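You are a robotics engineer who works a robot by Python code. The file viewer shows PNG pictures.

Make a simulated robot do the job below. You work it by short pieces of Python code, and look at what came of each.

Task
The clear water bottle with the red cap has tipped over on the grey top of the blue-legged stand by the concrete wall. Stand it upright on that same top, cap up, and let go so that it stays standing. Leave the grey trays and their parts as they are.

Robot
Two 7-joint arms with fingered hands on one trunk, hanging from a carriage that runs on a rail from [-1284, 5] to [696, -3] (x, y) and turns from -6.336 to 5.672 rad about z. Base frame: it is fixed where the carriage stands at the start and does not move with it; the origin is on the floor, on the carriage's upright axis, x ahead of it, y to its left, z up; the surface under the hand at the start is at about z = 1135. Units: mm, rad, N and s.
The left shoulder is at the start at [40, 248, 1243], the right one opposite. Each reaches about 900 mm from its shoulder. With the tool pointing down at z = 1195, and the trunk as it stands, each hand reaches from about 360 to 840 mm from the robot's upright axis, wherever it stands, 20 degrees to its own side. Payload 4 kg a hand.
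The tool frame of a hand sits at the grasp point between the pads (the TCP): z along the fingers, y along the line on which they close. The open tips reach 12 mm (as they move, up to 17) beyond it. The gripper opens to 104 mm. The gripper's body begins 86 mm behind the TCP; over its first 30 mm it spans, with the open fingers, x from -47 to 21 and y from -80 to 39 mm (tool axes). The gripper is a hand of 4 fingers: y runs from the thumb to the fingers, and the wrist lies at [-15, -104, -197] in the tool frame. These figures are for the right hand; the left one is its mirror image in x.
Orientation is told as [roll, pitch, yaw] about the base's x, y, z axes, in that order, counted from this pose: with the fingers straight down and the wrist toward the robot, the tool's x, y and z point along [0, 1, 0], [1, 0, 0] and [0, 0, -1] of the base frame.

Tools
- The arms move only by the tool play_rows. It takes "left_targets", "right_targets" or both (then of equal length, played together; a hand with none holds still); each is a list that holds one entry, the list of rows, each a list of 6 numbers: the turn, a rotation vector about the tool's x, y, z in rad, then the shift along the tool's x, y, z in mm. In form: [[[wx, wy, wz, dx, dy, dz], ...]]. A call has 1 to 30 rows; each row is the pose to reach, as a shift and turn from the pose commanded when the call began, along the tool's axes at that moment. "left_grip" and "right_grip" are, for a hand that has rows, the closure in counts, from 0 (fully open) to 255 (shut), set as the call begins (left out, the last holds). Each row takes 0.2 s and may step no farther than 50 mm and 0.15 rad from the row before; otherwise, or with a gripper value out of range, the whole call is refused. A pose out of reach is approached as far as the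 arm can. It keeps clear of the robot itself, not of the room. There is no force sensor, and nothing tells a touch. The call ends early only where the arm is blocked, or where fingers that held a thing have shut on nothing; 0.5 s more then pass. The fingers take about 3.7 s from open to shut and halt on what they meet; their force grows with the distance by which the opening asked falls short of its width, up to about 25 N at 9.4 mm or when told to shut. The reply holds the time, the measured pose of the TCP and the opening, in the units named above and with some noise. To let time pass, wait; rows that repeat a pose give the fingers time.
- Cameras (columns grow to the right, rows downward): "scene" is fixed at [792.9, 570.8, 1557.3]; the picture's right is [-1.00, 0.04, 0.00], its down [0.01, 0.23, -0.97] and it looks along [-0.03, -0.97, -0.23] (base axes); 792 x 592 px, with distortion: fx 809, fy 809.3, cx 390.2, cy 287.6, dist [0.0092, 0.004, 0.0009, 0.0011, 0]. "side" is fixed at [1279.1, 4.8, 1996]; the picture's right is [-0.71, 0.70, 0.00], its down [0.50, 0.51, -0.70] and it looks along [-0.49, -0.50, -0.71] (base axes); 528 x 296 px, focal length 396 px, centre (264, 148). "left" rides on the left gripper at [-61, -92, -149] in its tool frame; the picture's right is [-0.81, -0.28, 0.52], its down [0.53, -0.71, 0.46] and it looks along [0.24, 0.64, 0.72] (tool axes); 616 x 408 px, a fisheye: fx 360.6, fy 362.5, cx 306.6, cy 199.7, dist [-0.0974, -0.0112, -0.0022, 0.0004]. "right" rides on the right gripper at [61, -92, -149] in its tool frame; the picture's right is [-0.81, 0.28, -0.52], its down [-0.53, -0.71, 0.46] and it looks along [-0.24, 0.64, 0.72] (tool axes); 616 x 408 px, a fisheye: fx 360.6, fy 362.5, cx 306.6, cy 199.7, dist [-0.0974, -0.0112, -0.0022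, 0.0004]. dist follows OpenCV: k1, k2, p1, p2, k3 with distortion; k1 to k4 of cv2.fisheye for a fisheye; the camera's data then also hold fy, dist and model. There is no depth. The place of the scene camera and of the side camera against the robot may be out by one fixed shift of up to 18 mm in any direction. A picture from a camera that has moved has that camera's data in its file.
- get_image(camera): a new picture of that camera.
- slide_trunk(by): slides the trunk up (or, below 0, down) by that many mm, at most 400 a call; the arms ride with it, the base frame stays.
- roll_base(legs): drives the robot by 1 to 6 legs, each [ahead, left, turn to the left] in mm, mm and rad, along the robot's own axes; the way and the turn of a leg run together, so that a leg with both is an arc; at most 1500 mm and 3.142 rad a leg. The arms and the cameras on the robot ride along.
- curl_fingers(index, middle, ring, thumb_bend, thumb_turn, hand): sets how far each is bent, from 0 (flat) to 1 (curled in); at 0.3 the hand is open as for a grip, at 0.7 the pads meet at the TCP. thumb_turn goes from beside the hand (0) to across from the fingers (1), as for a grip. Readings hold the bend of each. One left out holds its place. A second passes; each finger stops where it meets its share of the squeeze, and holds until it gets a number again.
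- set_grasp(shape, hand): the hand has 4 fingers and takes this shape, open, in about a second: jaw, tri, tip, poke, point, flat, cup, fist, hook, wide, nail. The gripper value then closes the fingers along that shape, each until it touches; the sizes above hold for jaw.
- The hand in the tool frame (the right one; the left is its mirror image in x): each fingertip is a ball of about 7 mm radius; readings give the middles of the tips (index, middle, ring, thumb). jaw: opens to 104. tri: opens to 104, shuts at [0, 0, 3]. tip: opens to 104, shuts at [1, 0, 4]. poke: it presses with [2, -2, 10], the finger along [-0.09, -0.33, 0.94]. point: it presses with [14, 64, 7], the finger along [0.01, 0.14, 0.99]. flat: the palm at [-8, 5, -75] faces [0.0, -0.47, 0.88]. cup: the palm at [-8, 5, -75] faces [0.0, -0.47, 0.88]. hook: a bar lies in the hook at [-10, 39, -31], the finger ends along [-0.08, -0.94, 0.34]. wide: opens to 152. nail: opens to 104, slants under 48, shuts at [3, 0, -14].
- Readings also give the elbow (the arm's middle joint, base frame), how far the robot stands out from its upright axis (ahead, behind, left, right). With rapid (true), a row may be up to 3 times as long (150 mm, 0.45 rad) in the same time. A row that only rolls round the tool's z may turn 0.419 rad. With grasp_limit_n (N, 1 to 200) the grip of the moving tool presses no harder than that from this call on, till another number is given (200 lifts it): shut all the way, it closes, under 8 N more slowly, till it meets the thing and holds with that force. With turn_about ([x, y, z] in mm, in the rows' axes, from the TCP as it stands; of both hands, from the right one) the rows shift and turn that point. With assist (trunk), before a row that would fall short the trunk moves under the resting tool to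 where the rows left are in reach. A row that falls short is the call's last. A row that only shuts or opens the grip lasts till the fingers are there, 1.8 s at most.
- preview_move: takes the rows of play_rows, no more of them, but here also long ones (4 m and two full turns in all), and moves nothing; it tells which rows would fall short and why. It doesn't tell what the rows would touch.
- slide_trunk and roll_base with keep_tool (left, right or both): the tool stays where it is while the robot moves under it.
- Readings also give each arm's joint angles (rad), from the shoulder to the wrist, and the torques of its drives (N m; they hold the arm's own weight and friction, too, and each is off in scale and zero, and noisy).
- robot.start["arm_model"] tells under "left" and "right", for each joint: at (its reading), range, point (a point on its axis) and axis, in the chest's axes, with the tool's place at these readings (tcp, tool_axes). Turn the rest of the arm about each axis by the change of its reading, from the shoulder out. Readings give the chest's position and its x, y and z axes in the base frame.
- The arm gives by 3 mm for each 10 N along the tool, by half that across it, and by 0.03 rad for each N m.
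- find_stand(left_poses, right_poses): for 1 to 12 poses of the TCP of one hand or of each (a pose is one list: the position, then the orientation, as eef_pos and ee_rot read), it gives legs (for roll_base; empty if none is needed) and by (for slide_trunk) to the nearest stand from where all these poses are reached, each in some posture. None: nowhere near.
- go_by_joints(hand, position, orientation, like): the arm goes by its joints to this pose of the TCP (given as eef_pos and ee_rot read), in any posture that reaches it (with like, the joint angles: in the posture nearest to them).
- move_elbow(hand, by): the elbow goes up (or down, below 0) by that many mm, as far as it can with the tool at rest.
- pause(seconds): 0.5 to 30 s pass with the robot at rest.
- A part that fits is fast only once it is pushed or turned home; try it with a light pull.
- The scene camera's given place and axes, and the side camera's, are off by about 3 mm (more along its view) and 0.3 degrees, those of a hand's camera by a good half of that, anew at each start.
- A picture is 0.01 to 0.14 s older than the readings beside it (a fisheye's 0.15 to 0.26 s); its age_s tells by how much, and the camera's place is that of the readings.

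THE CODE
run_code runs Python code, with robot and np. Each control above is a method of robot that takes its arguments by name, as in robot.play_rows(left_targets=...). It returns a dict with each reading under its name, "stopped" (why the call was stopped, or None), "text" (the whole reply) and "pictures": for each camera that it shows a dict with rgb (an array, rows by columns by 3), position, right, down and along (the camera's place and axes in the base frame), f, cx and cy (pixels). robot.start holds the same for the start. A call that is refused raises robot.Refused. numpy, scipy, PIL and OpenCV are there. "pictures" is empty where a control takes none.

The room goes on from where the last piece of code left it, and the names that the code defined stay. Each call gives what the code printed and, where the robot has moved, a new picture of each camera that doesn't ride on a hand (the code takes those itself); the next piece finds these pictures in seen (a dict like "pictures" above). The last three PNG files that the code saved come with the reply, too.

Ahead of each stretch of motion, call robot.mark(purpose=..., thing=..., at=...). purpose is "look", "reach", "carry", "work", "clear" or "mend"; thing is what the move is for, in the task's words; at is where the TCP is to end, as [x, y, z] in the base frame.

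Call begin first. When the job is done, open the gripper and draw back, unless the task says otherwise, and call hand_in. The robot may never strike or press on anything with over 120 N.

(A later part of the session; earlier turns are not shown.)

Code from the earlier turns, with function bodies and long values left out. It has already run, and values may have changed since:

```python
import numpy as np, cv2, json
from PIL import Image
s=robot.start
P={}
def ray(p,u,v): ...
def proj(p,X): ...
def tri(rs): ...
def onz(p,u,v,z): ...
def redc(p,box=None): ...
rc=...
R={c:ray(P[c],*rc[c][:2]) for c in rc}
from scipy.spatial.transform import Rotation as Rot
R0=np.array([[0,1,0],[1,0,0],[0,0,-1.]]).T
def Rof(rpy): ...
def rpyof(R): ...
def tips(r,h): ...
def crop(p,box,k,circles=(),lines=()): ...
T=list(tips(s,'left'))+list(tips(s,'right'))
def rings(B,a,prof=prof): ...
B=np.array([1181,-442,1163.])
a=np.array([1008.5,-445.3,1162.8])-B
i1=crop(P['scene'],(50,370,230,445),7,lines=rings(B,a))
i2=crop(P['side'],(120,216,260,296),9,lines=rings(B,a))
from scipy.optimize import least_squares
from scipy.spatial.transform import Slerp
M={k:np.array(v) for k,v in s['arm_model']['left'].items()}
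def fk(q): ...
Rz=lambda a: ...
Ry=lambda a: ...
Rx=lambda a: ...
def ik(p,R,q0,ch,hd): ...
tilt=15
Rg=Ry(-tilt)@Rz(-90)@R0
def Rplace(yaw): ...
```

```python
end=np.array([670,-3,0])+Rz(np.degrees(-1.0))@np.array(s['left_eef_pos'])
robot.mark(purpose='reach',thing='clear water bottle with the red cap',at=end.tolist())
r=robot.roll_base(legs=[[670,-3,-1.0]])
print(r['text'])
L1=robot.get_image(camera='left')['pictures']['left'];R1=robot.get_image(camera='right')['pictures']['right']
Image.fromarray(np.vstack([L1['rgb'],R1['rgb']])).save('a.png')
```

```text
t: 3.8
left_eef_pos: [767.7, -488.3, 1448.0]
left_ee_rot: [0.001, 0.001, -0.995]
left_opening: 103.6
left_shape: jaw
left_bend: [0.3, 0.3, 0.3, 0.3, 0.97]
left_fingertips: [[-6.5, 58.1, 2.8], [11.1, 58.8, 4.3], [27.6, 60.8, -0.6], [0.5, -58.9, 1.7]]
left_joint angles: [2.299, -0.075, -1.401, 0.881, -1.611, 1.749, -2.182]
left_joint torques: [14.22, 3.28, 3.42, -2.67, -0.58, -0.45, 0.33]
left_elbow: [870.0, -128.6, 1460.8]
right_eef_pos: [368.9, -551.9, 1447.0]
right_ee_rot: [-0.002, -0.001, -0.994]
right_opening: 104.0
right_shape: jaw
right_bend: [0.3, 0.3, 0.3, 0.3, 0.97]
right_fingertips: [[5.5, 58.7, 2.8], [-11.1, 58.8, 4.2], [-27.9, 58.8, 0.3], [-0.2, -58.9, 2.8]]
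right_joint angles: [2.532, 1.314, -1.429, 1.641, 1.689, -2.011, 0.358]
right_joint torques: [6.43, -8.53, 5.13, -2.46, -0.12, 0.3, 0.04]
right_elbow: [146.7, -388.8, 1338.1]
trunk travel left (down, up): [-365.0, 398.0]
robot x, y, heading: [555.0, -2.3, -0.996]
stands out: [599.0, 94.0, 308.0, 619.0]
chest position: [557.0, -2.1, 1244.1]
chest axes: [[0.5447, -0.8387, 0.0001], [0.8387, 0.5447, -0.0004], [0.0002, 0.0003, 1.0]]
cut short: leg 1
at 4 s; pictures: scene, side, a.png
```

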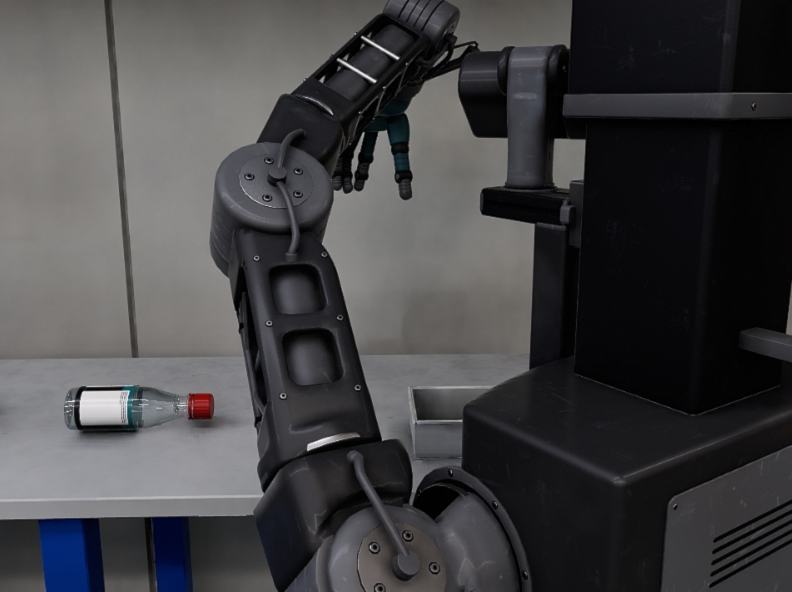

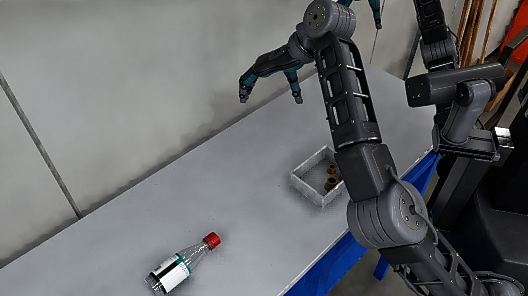

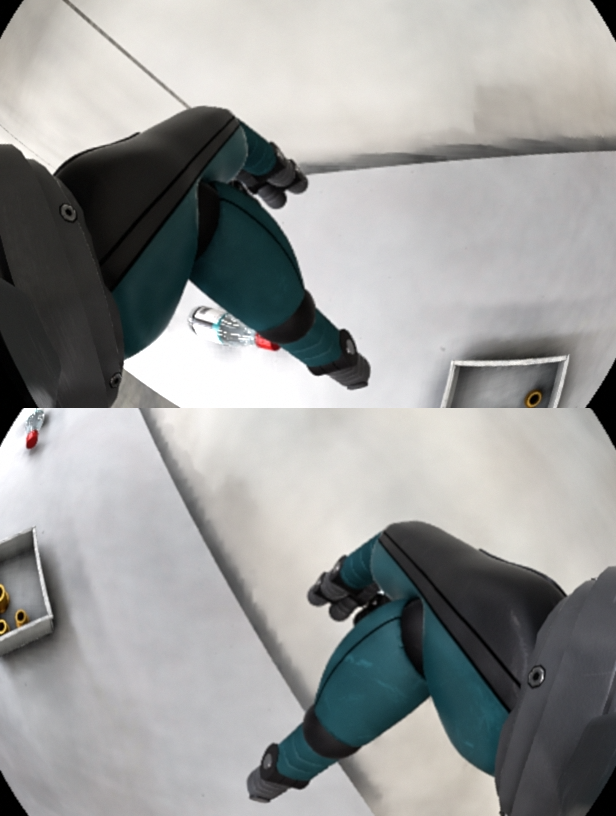

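```python
def pose(r,h='left'): return np.array(r[h+'_eef_pos'],float),Rof(r[h+'_ee_rot'])
def torows(cur,poses):
    p0,Ra=cur
    return [[*Rot.from_matrix(Ra.T@R).as_rotvec().tolist(),*(Ra.T@(np.array(p)-p0)).tolist()] for p,R in poses]
cur=pose(r)
ch=np.array(r['chest position']);hd=np.degrees(-0.995)
for yaw,pp in [(60,(1040,-440)),(70,(1040,-440)),(75,(1080,-440))]:
    q=M['at'].copy()
    W=[cur,(np.array([1085,-452,1270]),Rg),(np.array([1110,-452,1162]),Rg),(np.array([1110,-452,1230]),Rg),(np.array([*pp,1260]),Rplace(yaw)),(np.array([*pp,1207]),Rplace(yaw))]
    W.append((W[-1][0]-90*W[-1][1][:,2],W[-1][1]))
    print(yaw,pp)
    for (p0,Ra),(p1,Rb) in zip(W[:-1],W[1:]):
        sl=Slerp([0,1],Rot.from_matrix([Ra,Rb]));em=0
        for t in np.linspace(0,1,9)[1:]:
            q,e,pts=ik(p0+(p1-p0)*t,sl(t).as_matrix(),q,ch,hd);em=max(e,em)
        print('  ',np.round(q,2).tolist(),round(em,1),'el',pts[3],'wr',pts[5])
    print(robot.preview_move(left_targets=[torows(cur,W[1:])])['text'])
prof=[(0,22),(5,27.5),(13,28.7),(84,28.7),(98,27),(143,14),(156,17),(185,17)]
B=np.array([1181,-455,1165.]); a=np.array([1008.5,-449,1165])-B
Image.fromarray(crop(L1,(170,290,300,370),9,lines=rings(B,a,prof))).save('a.png')
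```

```text
60 (1040, -440)
   [2.07, 0.68, -1.72, 1.42, -1.57, 1.19, -3.0] 11.0 el [1069.1   -3.9 1370.5] wr [1039.2 -343.9 1460.2]
   [2.04, 0.73, -1.95, 1.48, -1.57, 0.94, -3.0] 9.6 el [1080.1    5.8 1351.4] wr [1071.6 -347.  1355.7]
   [2.07, 0.71, -1.83, 1.44, -1.57, 1.08, -3.0] 14.7 el [1074.9    5.3 1364.3] wr [1060.5 -343.1 1419. ]
   [1.65, 1.17, -1.52, 2.01, -2.41, 0.51, -0.79] 0.0 el [1111.6  125.3 1258.3] wr [1046.8 -219.5 1296.6]
   [1.51, 1.17, -1.5, 2.02, -2.63, 0.47, -0.65] 0.0 el [1111.7  127.4 1236.4] wr [1046.8 -219.5 1243.5]
   [1.63, 1.43, -1.57, 2.1, -2.27, 0.35, -0.97] 0.0 el [1094.2  208.3 1248.8] wr [1090.2 -144.2 1266.8]
left hand would fall short: row 1, 2, 3 (row 1: joint 7 at its end (1 is at the shoulder); short by 14.0 mm and 0.035 rad; another posture of the arm reaches the last pose; with assist the robot looks for a place from which the rows are in reach)
left fingertips at the last pose, as now bent (base frame): [[1132.0, -398.0, 1234.0], [1135.0, -395.0, 1217.0], [1140.0, -389.0, 1202.0], [1032.0, -337.0, 1228.0]]
70 (1040, -440)
   [2.07, 0.68, -1.72, 1.42, -1.57, 1.19, -3.0] 11.0 el [1069.1   -3.9 1370.5] wr [1039.2 -343.9 1460.2]
   [2.04, 0.73, -1.95, 1.48, -1.57, 0.94, -3.0] 9.6 el [1080.1    5.8 1351.4] wr [1071.6 -347.  1355.7]
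   [2.07, 0.71, -1.83, 1.44, -1.57, 1.08, -3.0] 14.7 el [1074.9    5.3 1364.3] wr [1060.5 -343.1 1419. ]
   [1.66, 1.13, -1.52, 2.09, -2.63, 0.76, -0.53] 0.0 el [1112.2  113.7 1260. ] wr [1008.4 -221.6 1296.5]
   [1.54, 1.14, -1.54, 2.1, -2.82, 0.73, -0.42] 0.0 el [1112.5  115.5 1240.1] wr [1008.4 -221.6 1243.5]
   [1.6, 1.43, -1.53, 2.25, -2.65, 0.62, -0.56] 0.0 el [1094.4  207.9 1247.7] wr [1038.1 -140.  1266.8]
left hand would fall short: row 1, 2, 3 (row 1: joint 7 at its end (1 is at the shoulder); short by 14.0 mm and 0.035 rad; another posture of the arm reaches the last pose; with assist the robot looks for a place from which the rows are in reach)
left fingertips at the last pose, as now bent (base frame): [[1123.0, -383.0, 1234.0], [1125.0, -380.0, 1217.0], [1129.0, -372.0, 1202.0], [1014.0, -340.0, 1228.0]]
75 (1080, -440)
   [2.07, 0.68, -1.72, 1.42, -1.57, 1.19, -3.0] 11.0 el [1069.1   -3.9 1370.5] wr [1039.2 -343.9 1460.2]
   [2.04, 0.73, -1.95, 1.48, -1.57, 0.94, -3.0] 9.6 el [1080.1    5.8 1351.4] wr [1071.6 -347.  1355.7]
   [2.07, 0.71, -1.83, 1.44, -1.57, 1.08, -3.0] 14.7 el [1074.9    5.3 1364.3] wr [1060.5 -343.1 1419. ]
   [1.66, 1.14, -1.53, 2.03, -2.65, 0.78, -0.52] 0.0 el [1112.1  115.9 1260.2] wr [1029.5 -225.2 1296.5]
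   [1.55, 1.15, -1.55, 2.05, -2.83, 0.75, -0.4] 0.0 el [1112.4  117.8 1241.4] wr [1029.5 -225.2 1243.5]
   [1.61, 1.43, -1.54, 2.21, -2.68, 0.66, -0.53] 0.0 el [1094.1  208.6 1247.8] wr [1051.9 -141.3 1266.8]
left hand would fall short: row 1, 2, 3 (row 1: joint 7 at its end (1 is at the shoulder); short by 14.0 mm and 0.035 rad; another posture of the arm reaches the last pose; with assist the robot looks for a place from which the rows are in reach)
left fingertips at the last pose, as now bent (base frame): [[1158.0, -376.0, 1234.0], [1160.0, -373.0, 1217.0], [1163.0, -365.0, 1202.0], [1045.0, -343.0, 1228.0]]
at 4 s; pictures: scene, side, a.png
```

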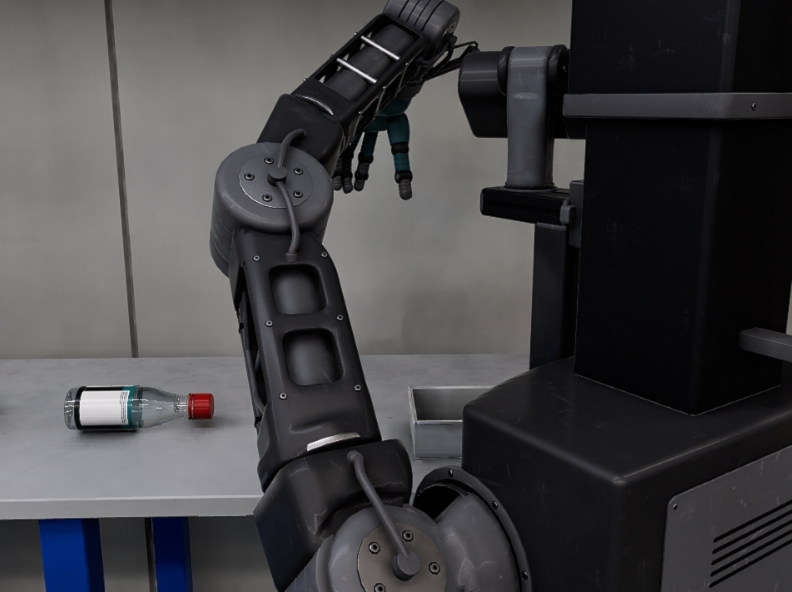

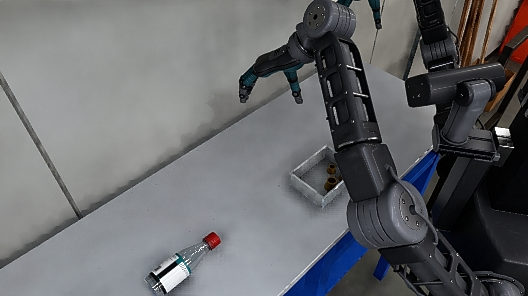

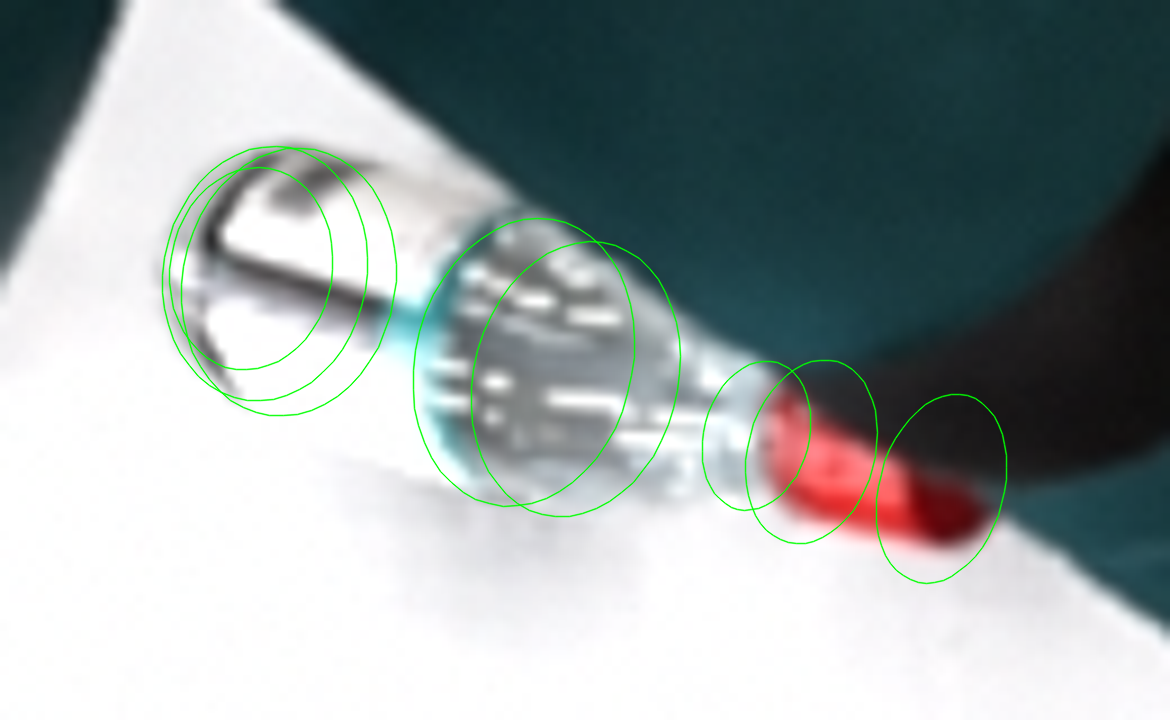

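```python
for tilt in [9,6,3]:
    Rg=Rz(-2)@Ry(-tilt)@Rz(-90)@R0
    Rp=Rz(58)@Ry(90)@Rz(2)@Rg; pp=(1060,-400)
    q=M['at'].copy()
    W=[cur,(np.array([1098,-454,1250]),Rg),(np.array([1108,-454,1162]),Rg),(np.array([1108,-454,1210]),Rg),(np.array([*pp,1250]),Rp),(np.array([*pp,1207]),Rp)]
    W.append((W[-1][0]-90*W[-1][1][:,2],W[-1][1]))
    print(tilt)
    for (p0,Ra),(p1,Rb) in zip(W[:-1],W[1:]):
        sl=Slerp([0,1],Rot.from_matrix([Ra,Rb]));em=0
        for t in np.linspace(0,1,9)[1:]:
            q,e,pts=ik(p0+(p1-p0)*t,sl(t).as_matrix(),q,ch,hd);em=max(e,em)
        print('  ',np.round(q,2).tolist(),round(em,1),'el',pts[3],'wr',pts[5])
    print(robot.preview_move(left_targets=[torows(cur,W[1:])])['text'])
# what would the hand camera see from the hover pose?
def camat(p,R):
    c=dict(L1);p0,Ra=cur
    c['position']=p+R@Ra.T@(L1['position']-p0)
    for k in ['right','down','along']: c[k]=R@Ra.T@L1[k]
    return c
Rg=Rz(-2)@Ry(-6)@Rz(-90)@R0
ims=[crop(camat(np.array(p),Rg),(0,0,616,408),1,lines=rings(B,a,prof)) for p in [(1090,-454,1300),(1098,-454,1250),(1102,-454,1215),(1108,-454,1162)]]
Image.fromarray(np.vstack([np.hstack(ims[:2]),np.hstack(ims[2:])])).save('a.png')
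```

```text
9
   [1.97, 0.72, -1.63, 1.42, -1.57, 1.18, -3.0] 27.1 el [1080.5   -0.6 1344.4] wr [1061.8 -340.1 1439.1]
   [1.94, 0.76, -1.81, 1.48, -1.57, 0.98, -3.0] 25.8 el [1088.1    8.4 1329.2] wr [1078.3 -343.5 1354.3]
   [1.96, 0.75, -1.71, 1.45, -1.57, 1.09, -3.0] 25.5 el [1084.9    6.  1337.4] wr [1072.4 -341.1 1400. ]
   [1.2, 1.29, -1.1, 2.06, -2.37, 0.38, -0.9] 1.2 el [1103.8  170.6 1215.2] wr [1076.  -177.5 1266.1]
   [1.05, 1.29, -1.05, 2.06, -2.58, 0.32, -0.77] 0.0 el [1101.2  173.7 1199.3] wr [1075.9 -177.5 1223. ]
   [1.14, 1.56, -1.16, 2.1, -2.01, 0.12, -1.24] 0.1 el [1077.3  247.8 1242.2] wr [1122.9 -102.1 1237.1]
left hand would fall short: row 1, 2, 3, 4 (row 1: joint 7 at its end (1 is at the shoulder); short by 37.0 mm and 0.07 rad; another posture of the arm reaches the last pose; with assist the robot looks for a place from which the rows are in reach)
left fingertips at the last pose, as now bent (base frame): [[1155.0, -359.0, 1225.0], [1156.0, -358.0, 1208.0], [1161.0, -353.0, 1192.0], [1056.0, -295.0, 1219.0]]
6
   [1.91, 0.73, -1.54, 1.4, -1.57, 1.21, -3.0] 29.7 el [1083.3   -3.3 1332.9] wr [1069.7 -339.3 1440. ]
   [1.88, 0.78, -1.72, 1.46, -1.57, 1.02, -3.0] 28.7 el [1091.4    8.3 1316.5] wr [1084.4 -342.5 1354.7]
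   [1.9, 0.76, -1.63, 1.43, -1.57, 1.12, -3.0] 29.0 el [1088.     4.4 1325.1] wr [1079.4 -340.2 1400.7]
   [0.97, 1.26, -0.87, 2.06, -2.41, 0.37, -0.9] 4.1 el [1101.  169. 1191.] wr [1076.3 -177.  1255.7]
   [0.81, 1.24, -0.81, 2.06, -2.59, 0.32, -0.81] 0.0 el [1096.4  173.  1172.4] wr [1076.2 -177.  1212.7]
   [0.76, 1.56, -0.82, 2.09, -2.49, 0.06, -0.75] 0.0 el [1077.   248.3 1239.8] wr [1123.6 -101.1 1222.1]
left hand would fall short: row 1, 2, 3, 4 (row 1: joint 7 at its end (1 is at the shoulder); short by 40.0 mm and 0.07 rad; another posture of the arm reaches the last pose; with assist the robot looks for a place from which the rows are in reach)
left fingertips at the last pose, as now bent (base frame): [[1155.0, -358.0, 1221.0], [1156.0, -358.0, 1204.0], [1160.0, -354.0, 1187.0], [1057.0, -295.0, 1215.0]]
3
   [1.86, 0.73, -1.46, 1.38, -1.57, 1.25, -3.0] 32.1 el [1085.4   -6.3 1321.6] wr [1078.  -338.5 1440.6]
   [1.82, 0.78, -1.63, 1.45, -1.57, 1.05, -3.0] 31.3 el [1093.9    7.7 1303.9] wr [1090.8 -341.5 1354.9]
   [1.84, 0.76, -1.54, 1.41, -1.57, 1.15, -3.0] 32.2 el [1090.4    2.4 1313. ] wr [1086.8 -339.3 1401.2]
   [0.75, 1.18, -0.63, 2.07, -2.41, 0.38, -0.97] 6.8 el [1094.9  164.8 1159.3] wr [1076.3 -177.  1245.4]
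   [0.61, 1.16, -0.59, 2.06, -2.55, 0.32, -0.92] 0.0 el [1087.2  169.9 1138.5] wr [1076.2 -177.  1202.3]
   [0.04, 1.49, -0.1, 2.09, -2.56, 0.05, -0.72] 0.1 el [1075.3  248.6 1214.4] wr [1123.9 -100.8 1207. ]
left hand would fall short: row 1, 2, 3, 4 (row 1: joint 7 at its end (1 is at the shoulder); short by 41.0 mm and 0.07 rad; another posture of the arm reaches the last pose; with assist the robot looks for a place from which the rows are in reach)
left fingertips at the last pose, as now bent (base frame): [[1156.0, -358.0, 1216.0], [1156.0, -358.0, 1199.0], [1160.0, -355.0, 1182.0], [1057.0, -295.0, 1210.0]]
at 4 s; pictures: scene, side, a.png
```

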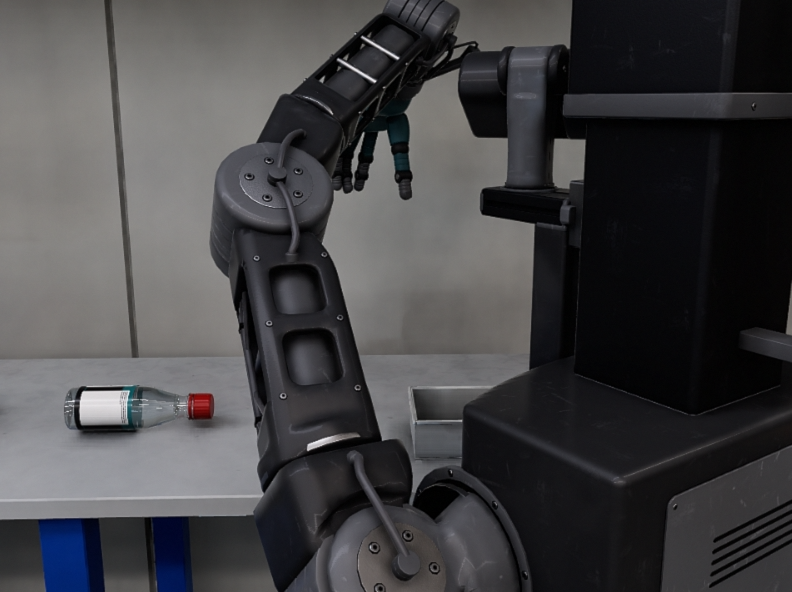

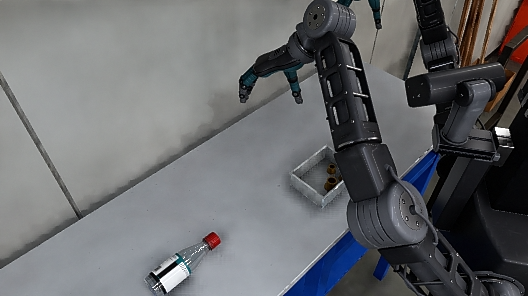

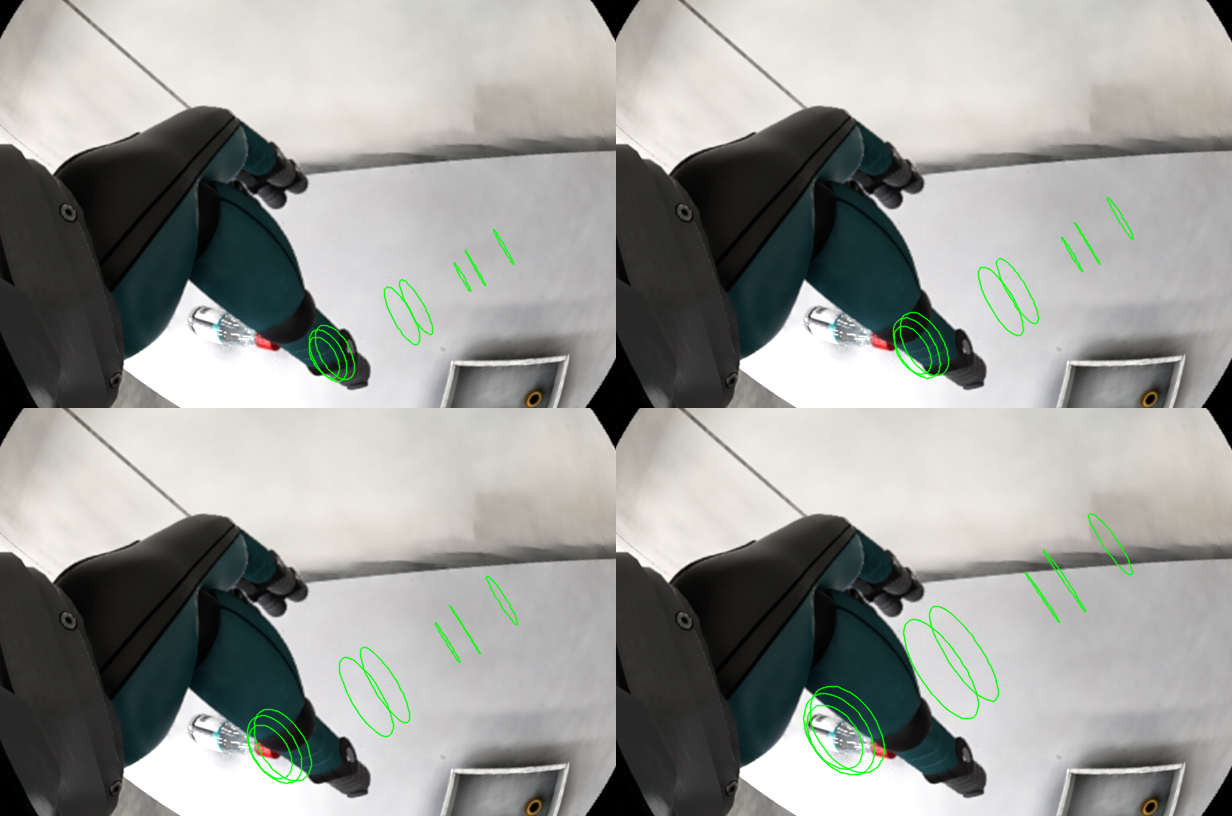

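```python
tilt=14
Rg=Rz(-1.5)@Ry(-tilt)@Rz(-90)@R0
pg=np.array([1107,-454,1162.])
ph=pg-75*Rg[:,2]
robot.mark(purpose='reach',thing='clear water bottle with the red cap',at=ph.tolist())
d=Rz(hd).T@np.array([130,-0.6,0])
r=robot.roll_base(legs=[[float(d[0]),float(d[1]),0]])
print(r['robot x, y, heading'],r['stopped'],r['left_eef_pos'])
def smooth(n):
    t=np.arange(1,n+1)/n; return 0.35*t+0.65*(3*t**2-2*t**3)
def seg(A,Bp,n):
    sl=Slerp([0,1],Rot.from_matrix([A[1],Bp[1]]))
    return [(A[0]+(Bp[0]-A[0])*t,sl(min(t,1)).as_matrix()) for t in smooth(n)]
def bez(A,C,Bp,n):
    sl=Slerp([0,1],Rot.from_matrix([A[1],Bp[1]]))
    return [((1-t)**2*A[0]+2*t*(1-t)*C+t*t*Bp[0],sl(min(t,1)).as_matrix()) for t in smooth(n)]
cur=pose(r)
path=bez(cur,ph-130*Rg[:,2],(ph,Rg),10)
rows=torows(cur,path)
pv=robot.preview_move(left_targets=[rows+torows(cur,[(pg,Rg)])]);print(pv['text'])
if r['stopped'] is None and 'would fall short' not in pv['text']:
    r=robot.play_rows(left_targets=[rows],left_grip=0);print(r['text']);cmd=path[-1]
    L2=robot.get_image(camera='left')['pictures']['left']
    Image.fromarray(crop(L2,(250,150,560,400),4,lines=rings(B,a,prof))).save('a.png')
```

```text
[680.4, 2.9, -0.995] None [895.3, -489.8, 1446.9]
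every row is in reach
left fingertips at the last pose, as now bent (base frame): [[1099.0, -512.0, 1157.0], [1116.0, -513.0, 1161.0], [1131.0, -514.0, 1169.0], [1108.0, -395.0, 1160.0]]
t: 8.3
left_eef_pos: [1086.2, -456.6, 1235.4]
left_ee_rot: [0.246, -0.001, -1.598]
left_opening: 103.6
left_shape: jaw
left_bend: [0.3, 0.3, 0.3, 0.3, 0.97]
left_fingertips: [[-6.5, 58.1, 2.8], [11.1, 58.8, 4.3], [27.6, 60.8, -0.6], [0.5, -58.9, 1.7]]
left_joint angles: [1.948, 0.613, -1.553, 1.642, -1.723, 1.285, -2.74]
left_joint torques: [16.47, -0.95, 6.85, -1.89, -0.45, -0.44, 0.41]
left_elbow: [1189.5, -36.4, 1347.7]
right_eef_pos: [494.4, -552.8, 1447.0]
right_ee_rot: [-0.002, -0.001, -0.994]
right_opening: 104.0
right_shape: jaw
right_bend: [0.3, 0.3, 0.3, 0.3, 0.97]
right_fingertips: [[5.5, 58.7, 2.8], [-11.1, 58.8, 4.2], [-27.9, 58.8, 0.3], [-0.2, -58.9, 2.8]]
right_joint angles: [2.532, 1.312, -1.429, 1.641, 1.689, -2.011, 0.358]
right_joint torques: [6.38, -8.12, 5.28, -2.18, -0.14, 0.35, 0.03]
right_elbow: [273.0, -389.5, 1337.6]
left joints allow a turn about the tool's z of: [0.175, -2.443]
trunk travel left (down, up): [-365.0, 398.0]
robot x, y, heading: [680.9, 2.9, -0.995]
stands out: [675.0, 94.0, 478.0, 618.0]
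chest position: [683.0, -3.9, 1243.6]
chest axes: [[0.5448, -0.8385, 0.0], [0.8385, 0.5448, 0.0], [0.0, 0.0, 1.0]]
at 8 s; pictures: scene, side, a.png
```

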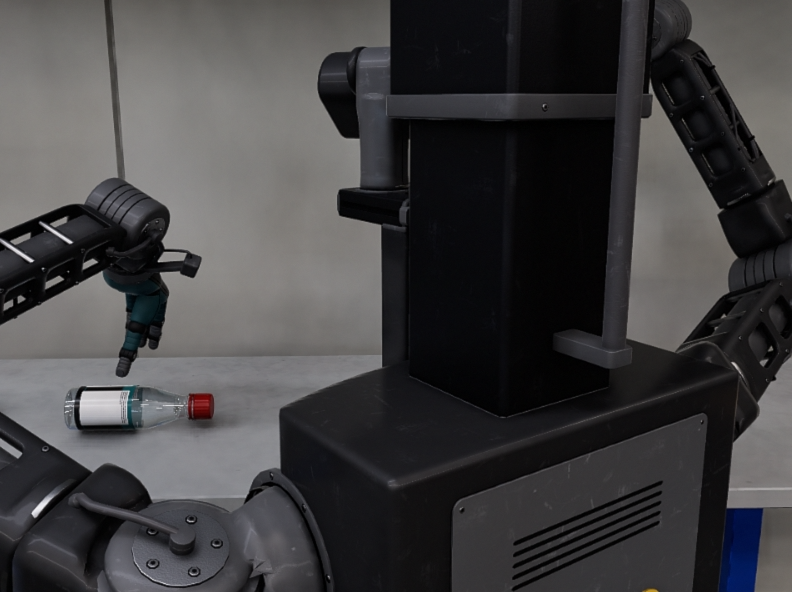

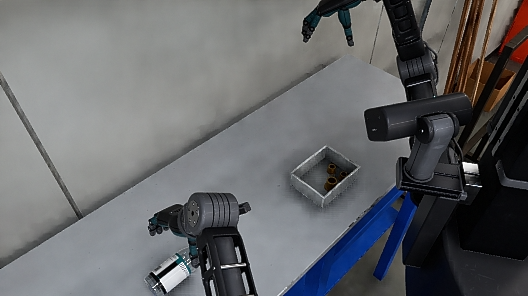

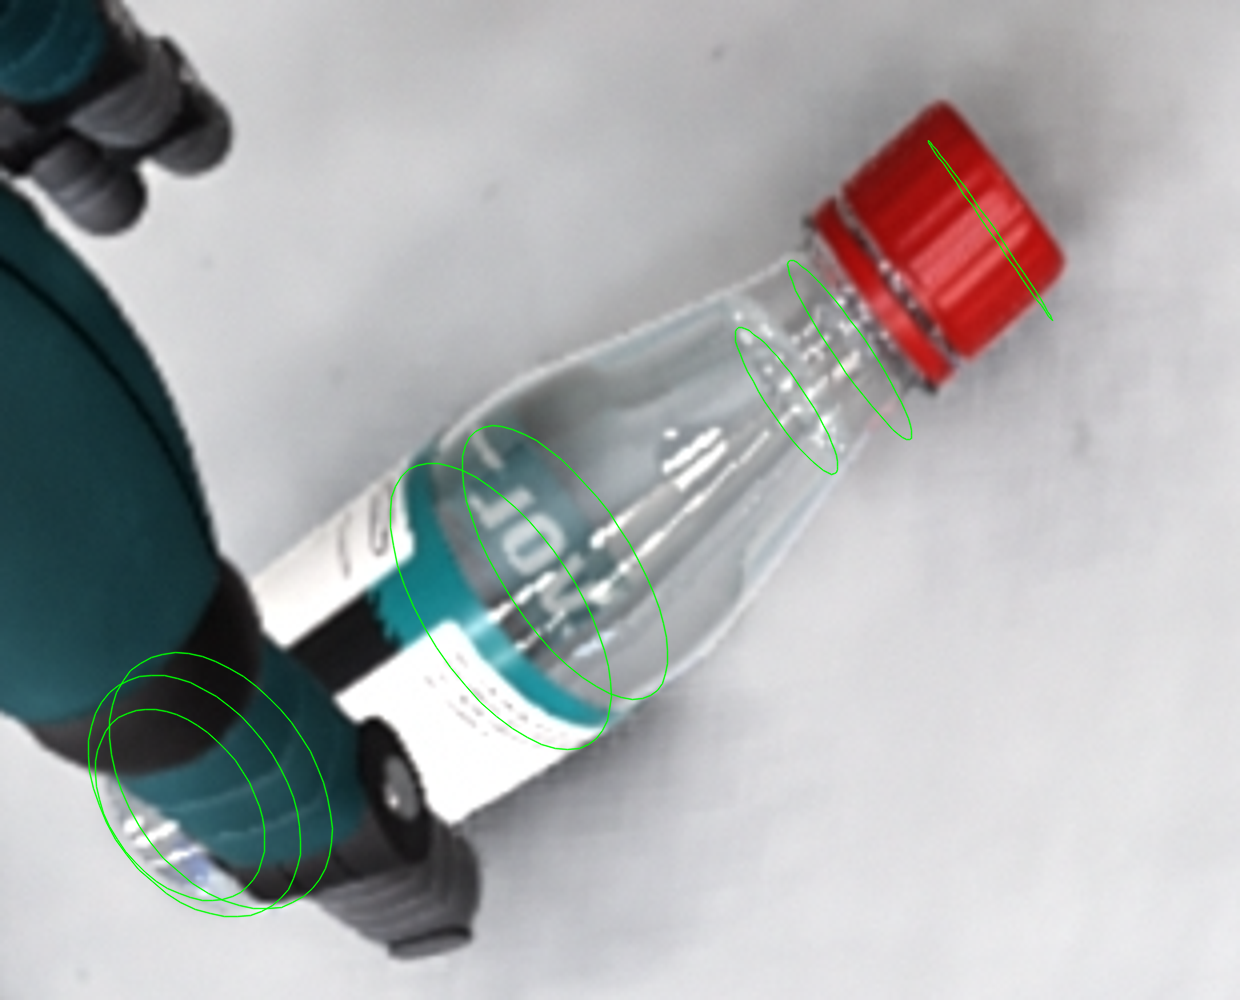

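```python
def avgpic(c,n=8):
    rs=[robot.get_image(camera=c) for _ in range(n)]
    ps=[x['pictures'][c] for x in rs]; p=dict(ps[0])
    p['rgb']=np.mean([x['rgb'] for x in ps],0).astype(np.uint8)
    for k in ['position','right','down','along']: p[k]=np.mean([x[k] for x in ps],0)
    return p,rs
L2,rs=avgpic('left'); print(rs[0].keys()); print([x['pictures']['left']['position'] for x in rs]); print([x.get('left_eef_pos') for x in rs])
S2,_=avgpic('scene')
def uv(pt,box,k): return ((pt[0]+.5)/k-.5+box[0],(pt[1]+.5)/k-.5+box[1])
bx=(250,150)
body=[ray(L2,*uv(p,bx,4)) for p in [(255,578),(400,470),(460,823),(600,737)]]
cap=[ray(L2,*uv(p,bx,4)) for p in [(845,185),(928,108),(970,358),(1058,280)]]
top=[ray(L2,*uv(p,bx,4)) for p in [(955,110),(1058,245)]]
for z in [1160,1164,1168]:
    def f(x):
        T=np.array([x[0],x[1],z]);ax=np.array([np.cos(x[2]),np.sin(x[2]),0]);res=[]
        for rr,rad in [(body,x[3]),(cap,x[4])]:
            for o,d in rr:
                n=np.cross(d,ax);n/=np.linalg.norm(n);res.append(abs((o-T)@n)-rad)
        for o,d in top:
            X=o+d*((T-o)@d);res.append((X-T)@ax)
        return res
    o=least_squares(f,[995,-450,0,28,17]);print(z,o.x[:2],np.degrees(o.x[2]).round(2),o.x[3:],np.abs(o.fun).max().round(2))
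Image.fromarray(crop(S2,(50,280,230,445),7,[(t,7) for t in tips(r,'left')])).save('a.png')
g=S2['rgb'].astype(float)
print(g[380:440,100:118].mean((1,2)).round(0)); print((g[386:424,197:208,0]-g[386:424,197:208,1]).mean(1).round(0))
```

```text
dict_keys(['stopped', 'text', 'taken', 'pictures'])
[array([ 993.8, -362.1, 1366.4]), array([ 993.8, -362.1, 1366.4]), array([ 993.8, -362.1, 1366.4]), array([ 993.8, -362.1, 1366.4]), array([ 993.8, -362.1, 1366.4]), array([ 993.8, -362.1, 1366.4]), array([ 993.8, -362.1, 1366.4]), array([ 993.8, -362.1, 1366.4])]
[None, None, None, None, None, None, None, None]
1160 [ 988.9 -455.1] 0.03 [30.1 17.2] 0.53
1164 [ 989.  -453.3] 0.03 [29.5 16.9] 0.52
1168 [ 989.1 -451.5] 0.03 [28.9 16.6] 0.51
[137. 138. 138. 137. 136. 156. 146.  44.  11.   9.  69. 188. 201. 197.
 196. 196. 196. 197. 200. 208. 213. 205. 202. 203. 207. 211. 206. 202.
 200. 197. 194. 190. 189. 186. 183. 179. 180. 169. 165. 156. 146. 136.
 124. 108.  76.  23.   3.   5.  12.  29.  26.  19.  25.  33.  44.  56.
  66.  73.  81.  89.]
[  2.   2.   2.   2.   2.   5.  17.  40.  65.  85.  95. 101. 103. 101.
  98.  98.  97.  95.  93.  93.  93.  92.  90.  86.  81.  77.  73.  66.
  58.  51.  43.  36.  26.  15.   7.   3.   3.   3.]
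at 8 s; pictures: a.png
```

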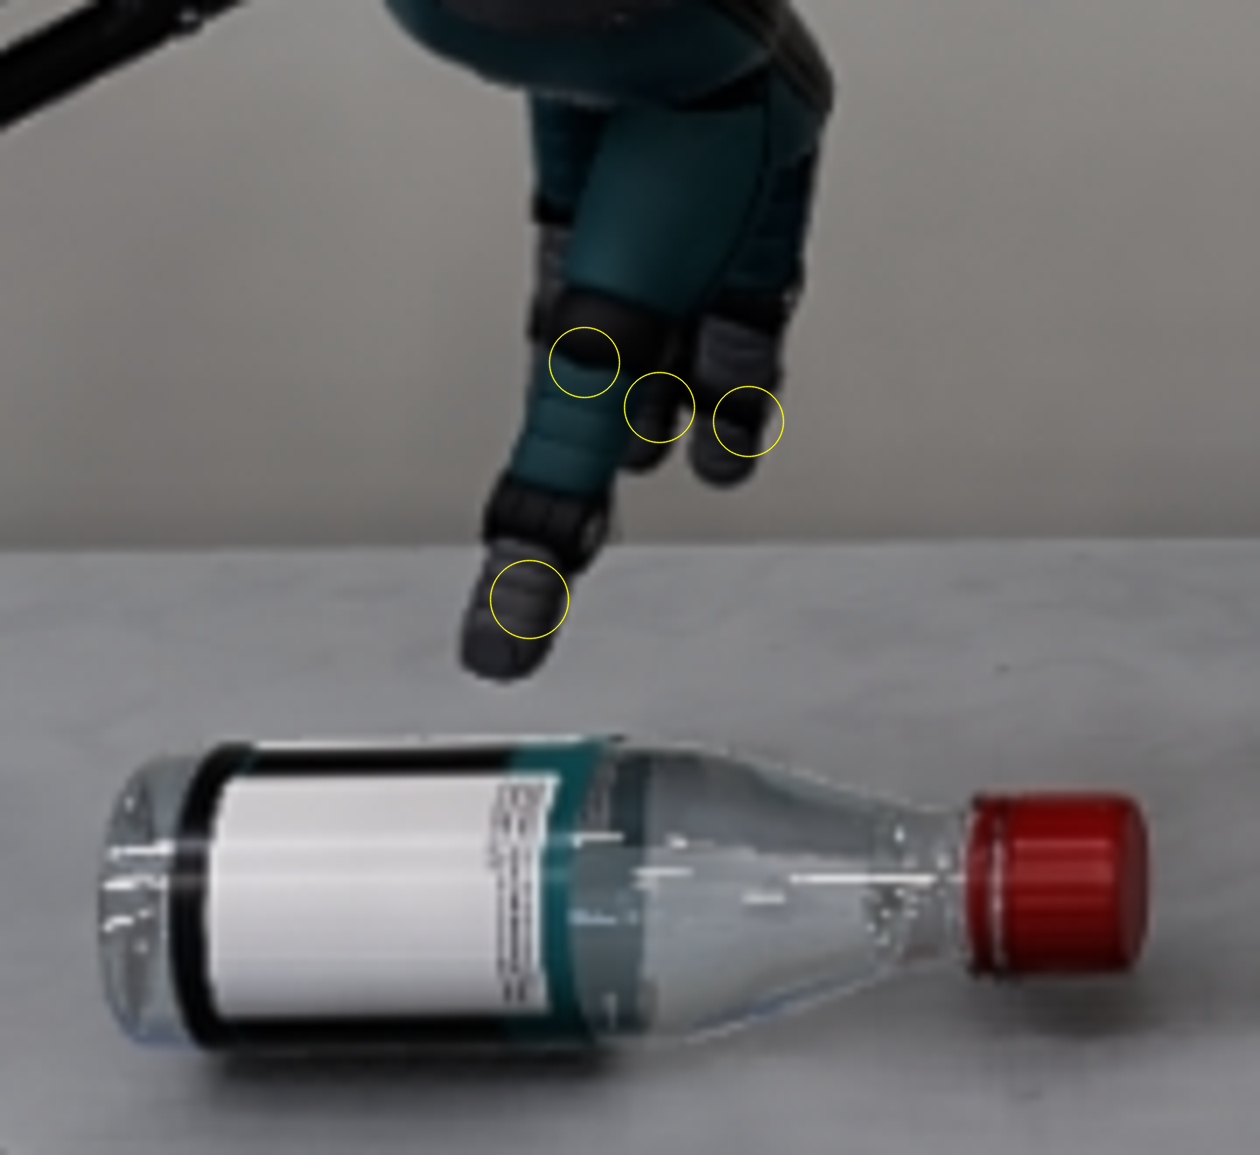

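```python
def show(r):
    for k in ['stopped','t','left_eef_pos','left_ee_rot','left_opening','left_bend','left_fingertips','left_joint angles','left_joint torques','left_elbow','chest position']: print(k,r[k])
cur=(np.array(r['left_eef_pos']),cmd[1])
Rg=Rz(-0.7)@Ry(-tilt)@Rz(-90)@R0
pg=np.array([1101,-452.5,1164.])
robot.mark(purpose='reach',thing='clear water bottle with the red cap',at=pg.tolist())
path=seg(cur,(pg,Rg),5)
r=robot.play_rows(left_targets=[torows(cur,path)],left_grip=40);cmd=path[-1];show(r)
r_open=r
if r['stopped'] is None:
    r=robot.play_rows(left_targets=[[[0]*6]],left_grip=255);show(r)
L3=robot.get_image(camera='left')['pictures']['left'];S3=robot.get_image(camera='scene')['pictures']['scene']
Image.fromarray(crop(L3,(150,60,580,408),3)).save('a.png')
Image.fromarray(crop(S3,(30,300,230,455),6)).save('b.png')
```

```text
stopped None
t 9.8
left_eef_pos [1102.6, -448.7, 1164.2]
left_ee_rot [0.245, -0.002, -1.589]
left_opening 86.6
left_bend [0.36, 0.36, 0.36, 0.37, 0.98]
left_fingertips [[-6.5, 50.7, 4.2], [11.1, 51.3, 4.3], [27.1, 51.9, -0.3], [0.0, -52.2, 3.5]]
left_joint angles [1.864, 0.684, -1.63, 1.738, -1.827, 1.178, -2.679]
left_joint torques [16.21, -0.88, 7.21, -1.36, -0.5, -0.42, 0.32]
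left_elbow [1210.1, -19.9, 1321.3]
chest position [683.8, -3.0, 1244.8]
stopped None
t 12.2
left_eef_pos [1102.4, -448.7, 1164.3]
left_ee_rot [0.245, -0.002, -1.589]
left_opening 44.5
left_bend [0.53, 0.53, 0.54, 0.55, 1.0]
left_fingertips [[-3.9, 29.4, 4.3], [11.9, 29.4, 3.6], [26.6, 29.2, -0.4], [-1.8, -34.1, 3.2]]
left_joint angles [1.864, 0.682, -1.63, 1.738, -1.826, 1.178, -2.679]
left_joint torques [16.08, -1.02, 6.96, -1.71, -0.56, -0.51, 0.34]
left_elbow [1210.1, -19.9, 1321.3]
chest position [683.8, -3.0, 1244.8]
at 12 s; pictures: scene, side, a.png, b.png
```

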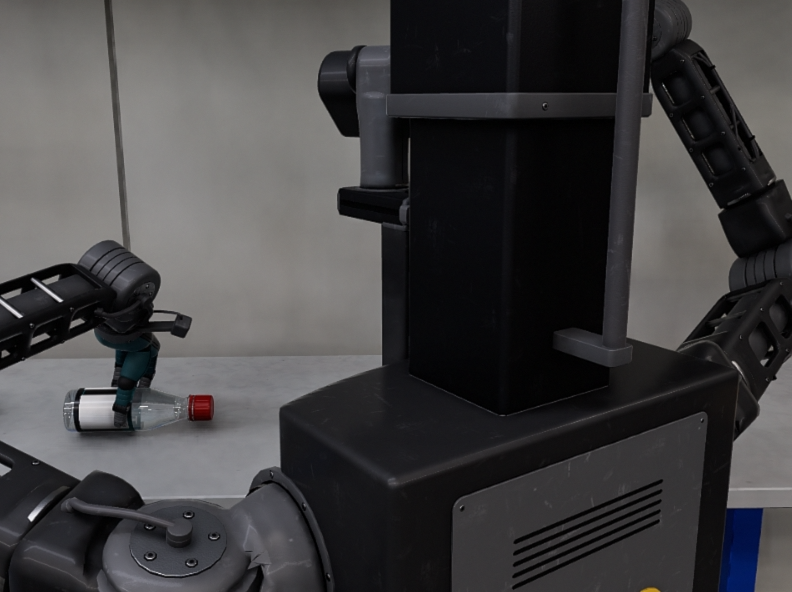

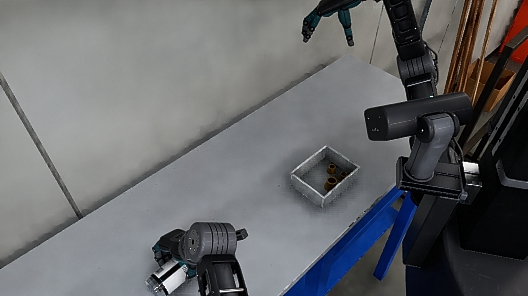

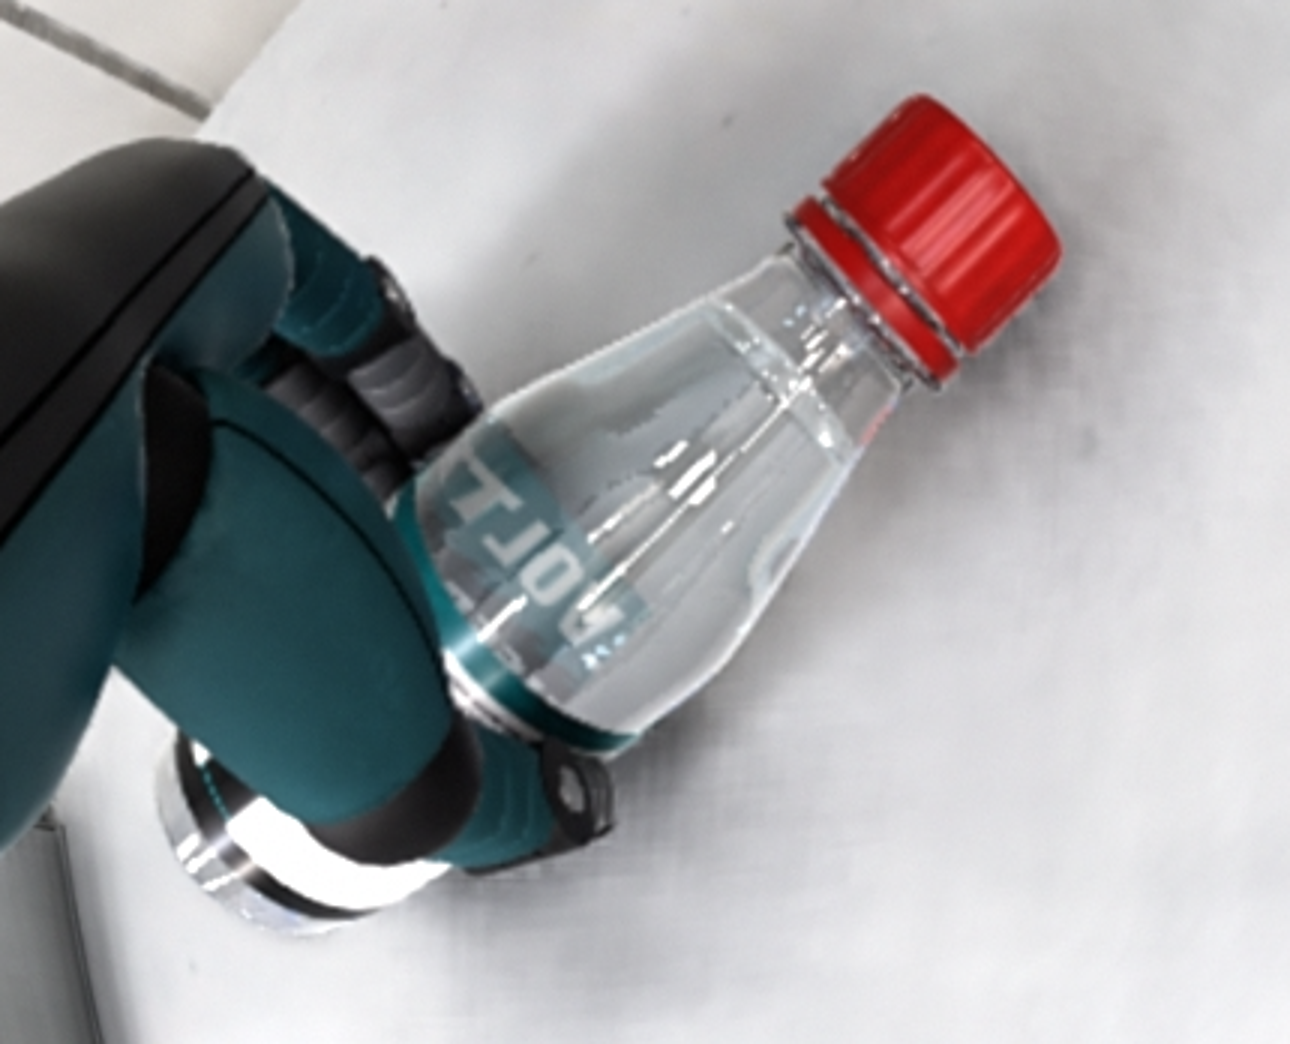

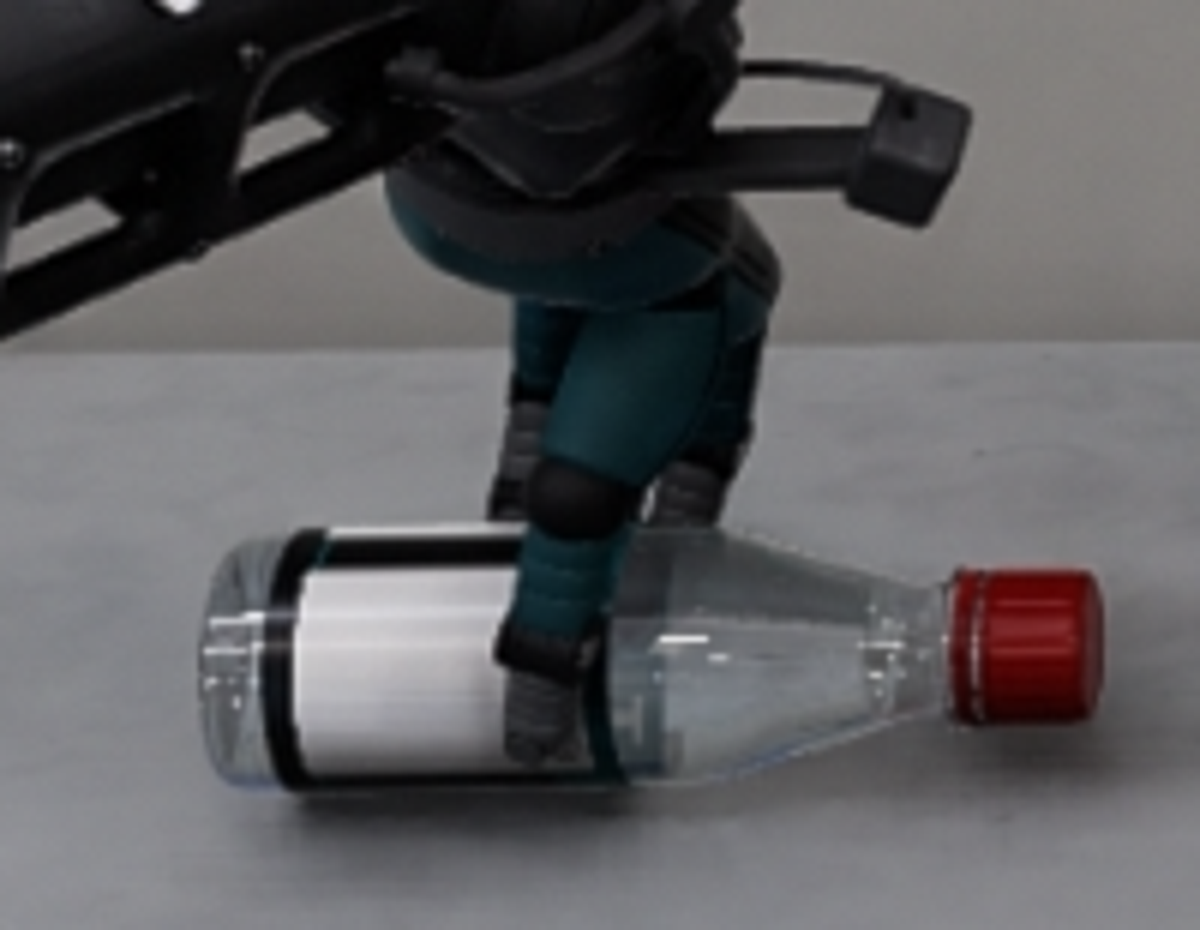

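```python
r_grip=r
Rp=Rz(58)@Ry(90)@Rz(0.7)@Rg
pa=np.array([1040,-440,1138+74+28.])
n=21; sl=Slerp([0,1],Rot.from_matrix([Rg,Rp])); path=[]
ss=lambda t:0.35*t+0.65*(3*t*t-2*t**3)
for i in range(1,n+1):
    t=min(1,ss(np.clip((i-3)/(n-3),0,1)))
    p=pg+(pa-pg)*t
    p[2]=pg[2]+(1255-pg[2])*ss(min(1,i/9))+(pa[2]-1255)*ss(np.clip((i-13)/(n-13),0,1))
    path.append((p,sl(t).as_matrix()))
rows=torows(cmd,path)
pv=robot.preview_move(left_targets=[rows+torows(cmd,[(pa-[0,0,32],Rp),(pa-[0,0,28]-100*Rp[:,2],Rp)])]);print(pv['text'])
if 'would fall short' not in pv['text']:
    robot.mark(purpose='carry',thing='clear water bottle with the red cap',at=(pa-[0,0,28]).tolist())
    r=robot.play_rows(left_targets=[rows]);cmd=path[-1];show(r)
    L4,_=avgpic('left',4);S4,_=avgpic('scene',4);D4,_=avgpic('side',4)
    Image.fromarray(crop(L4,(150,60,580,408),3)).save('a.png')
    Image.fromarray(crop(S4,(70,250,270,455),6)).save('b.png')
    Image.fromarray(crop(D4,(130,166,280,296),9)).save('c.png')
```

```text
every row is in reach
left fingertips at the last pose, as now bent (base frame): [[1115.0, -374.0, 1239.0], [1117.0, -371.0, 1224.0], [1121.0, -364.0, 1209.0], [1062.0, -339.0, 1235.0]]
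stopped None
t 17.6
left_eef_pos [1041.1, -435.5, 1237.6]
left_ee_rot [-1.328, 0.001, -0.555]
left_opening 42.8
left_bend [0.53, 0.53, 0.57, 0.55, 1.0]
left_fingertips [[-5.8, 29.9, 4.0], [11.9, 29.4, 3.6], [27.9, 23.6, 0.6], [-1.8, -34.1, 3.2]]
left_joint angles [1.391, 1.03, -1.292, 2.257, -2.71, 0.815, -0.559]
left_joint torques [13.87, 0.32, 7.81, 0.55, -1.15, -0.76, 0.44]
left_elbow [1238.9, 85.5, 1217.1]
chest position [682.6, -4.3, 1242.3]
at 18 s; pictures: scene, side, a.png, b.png, c.png
```

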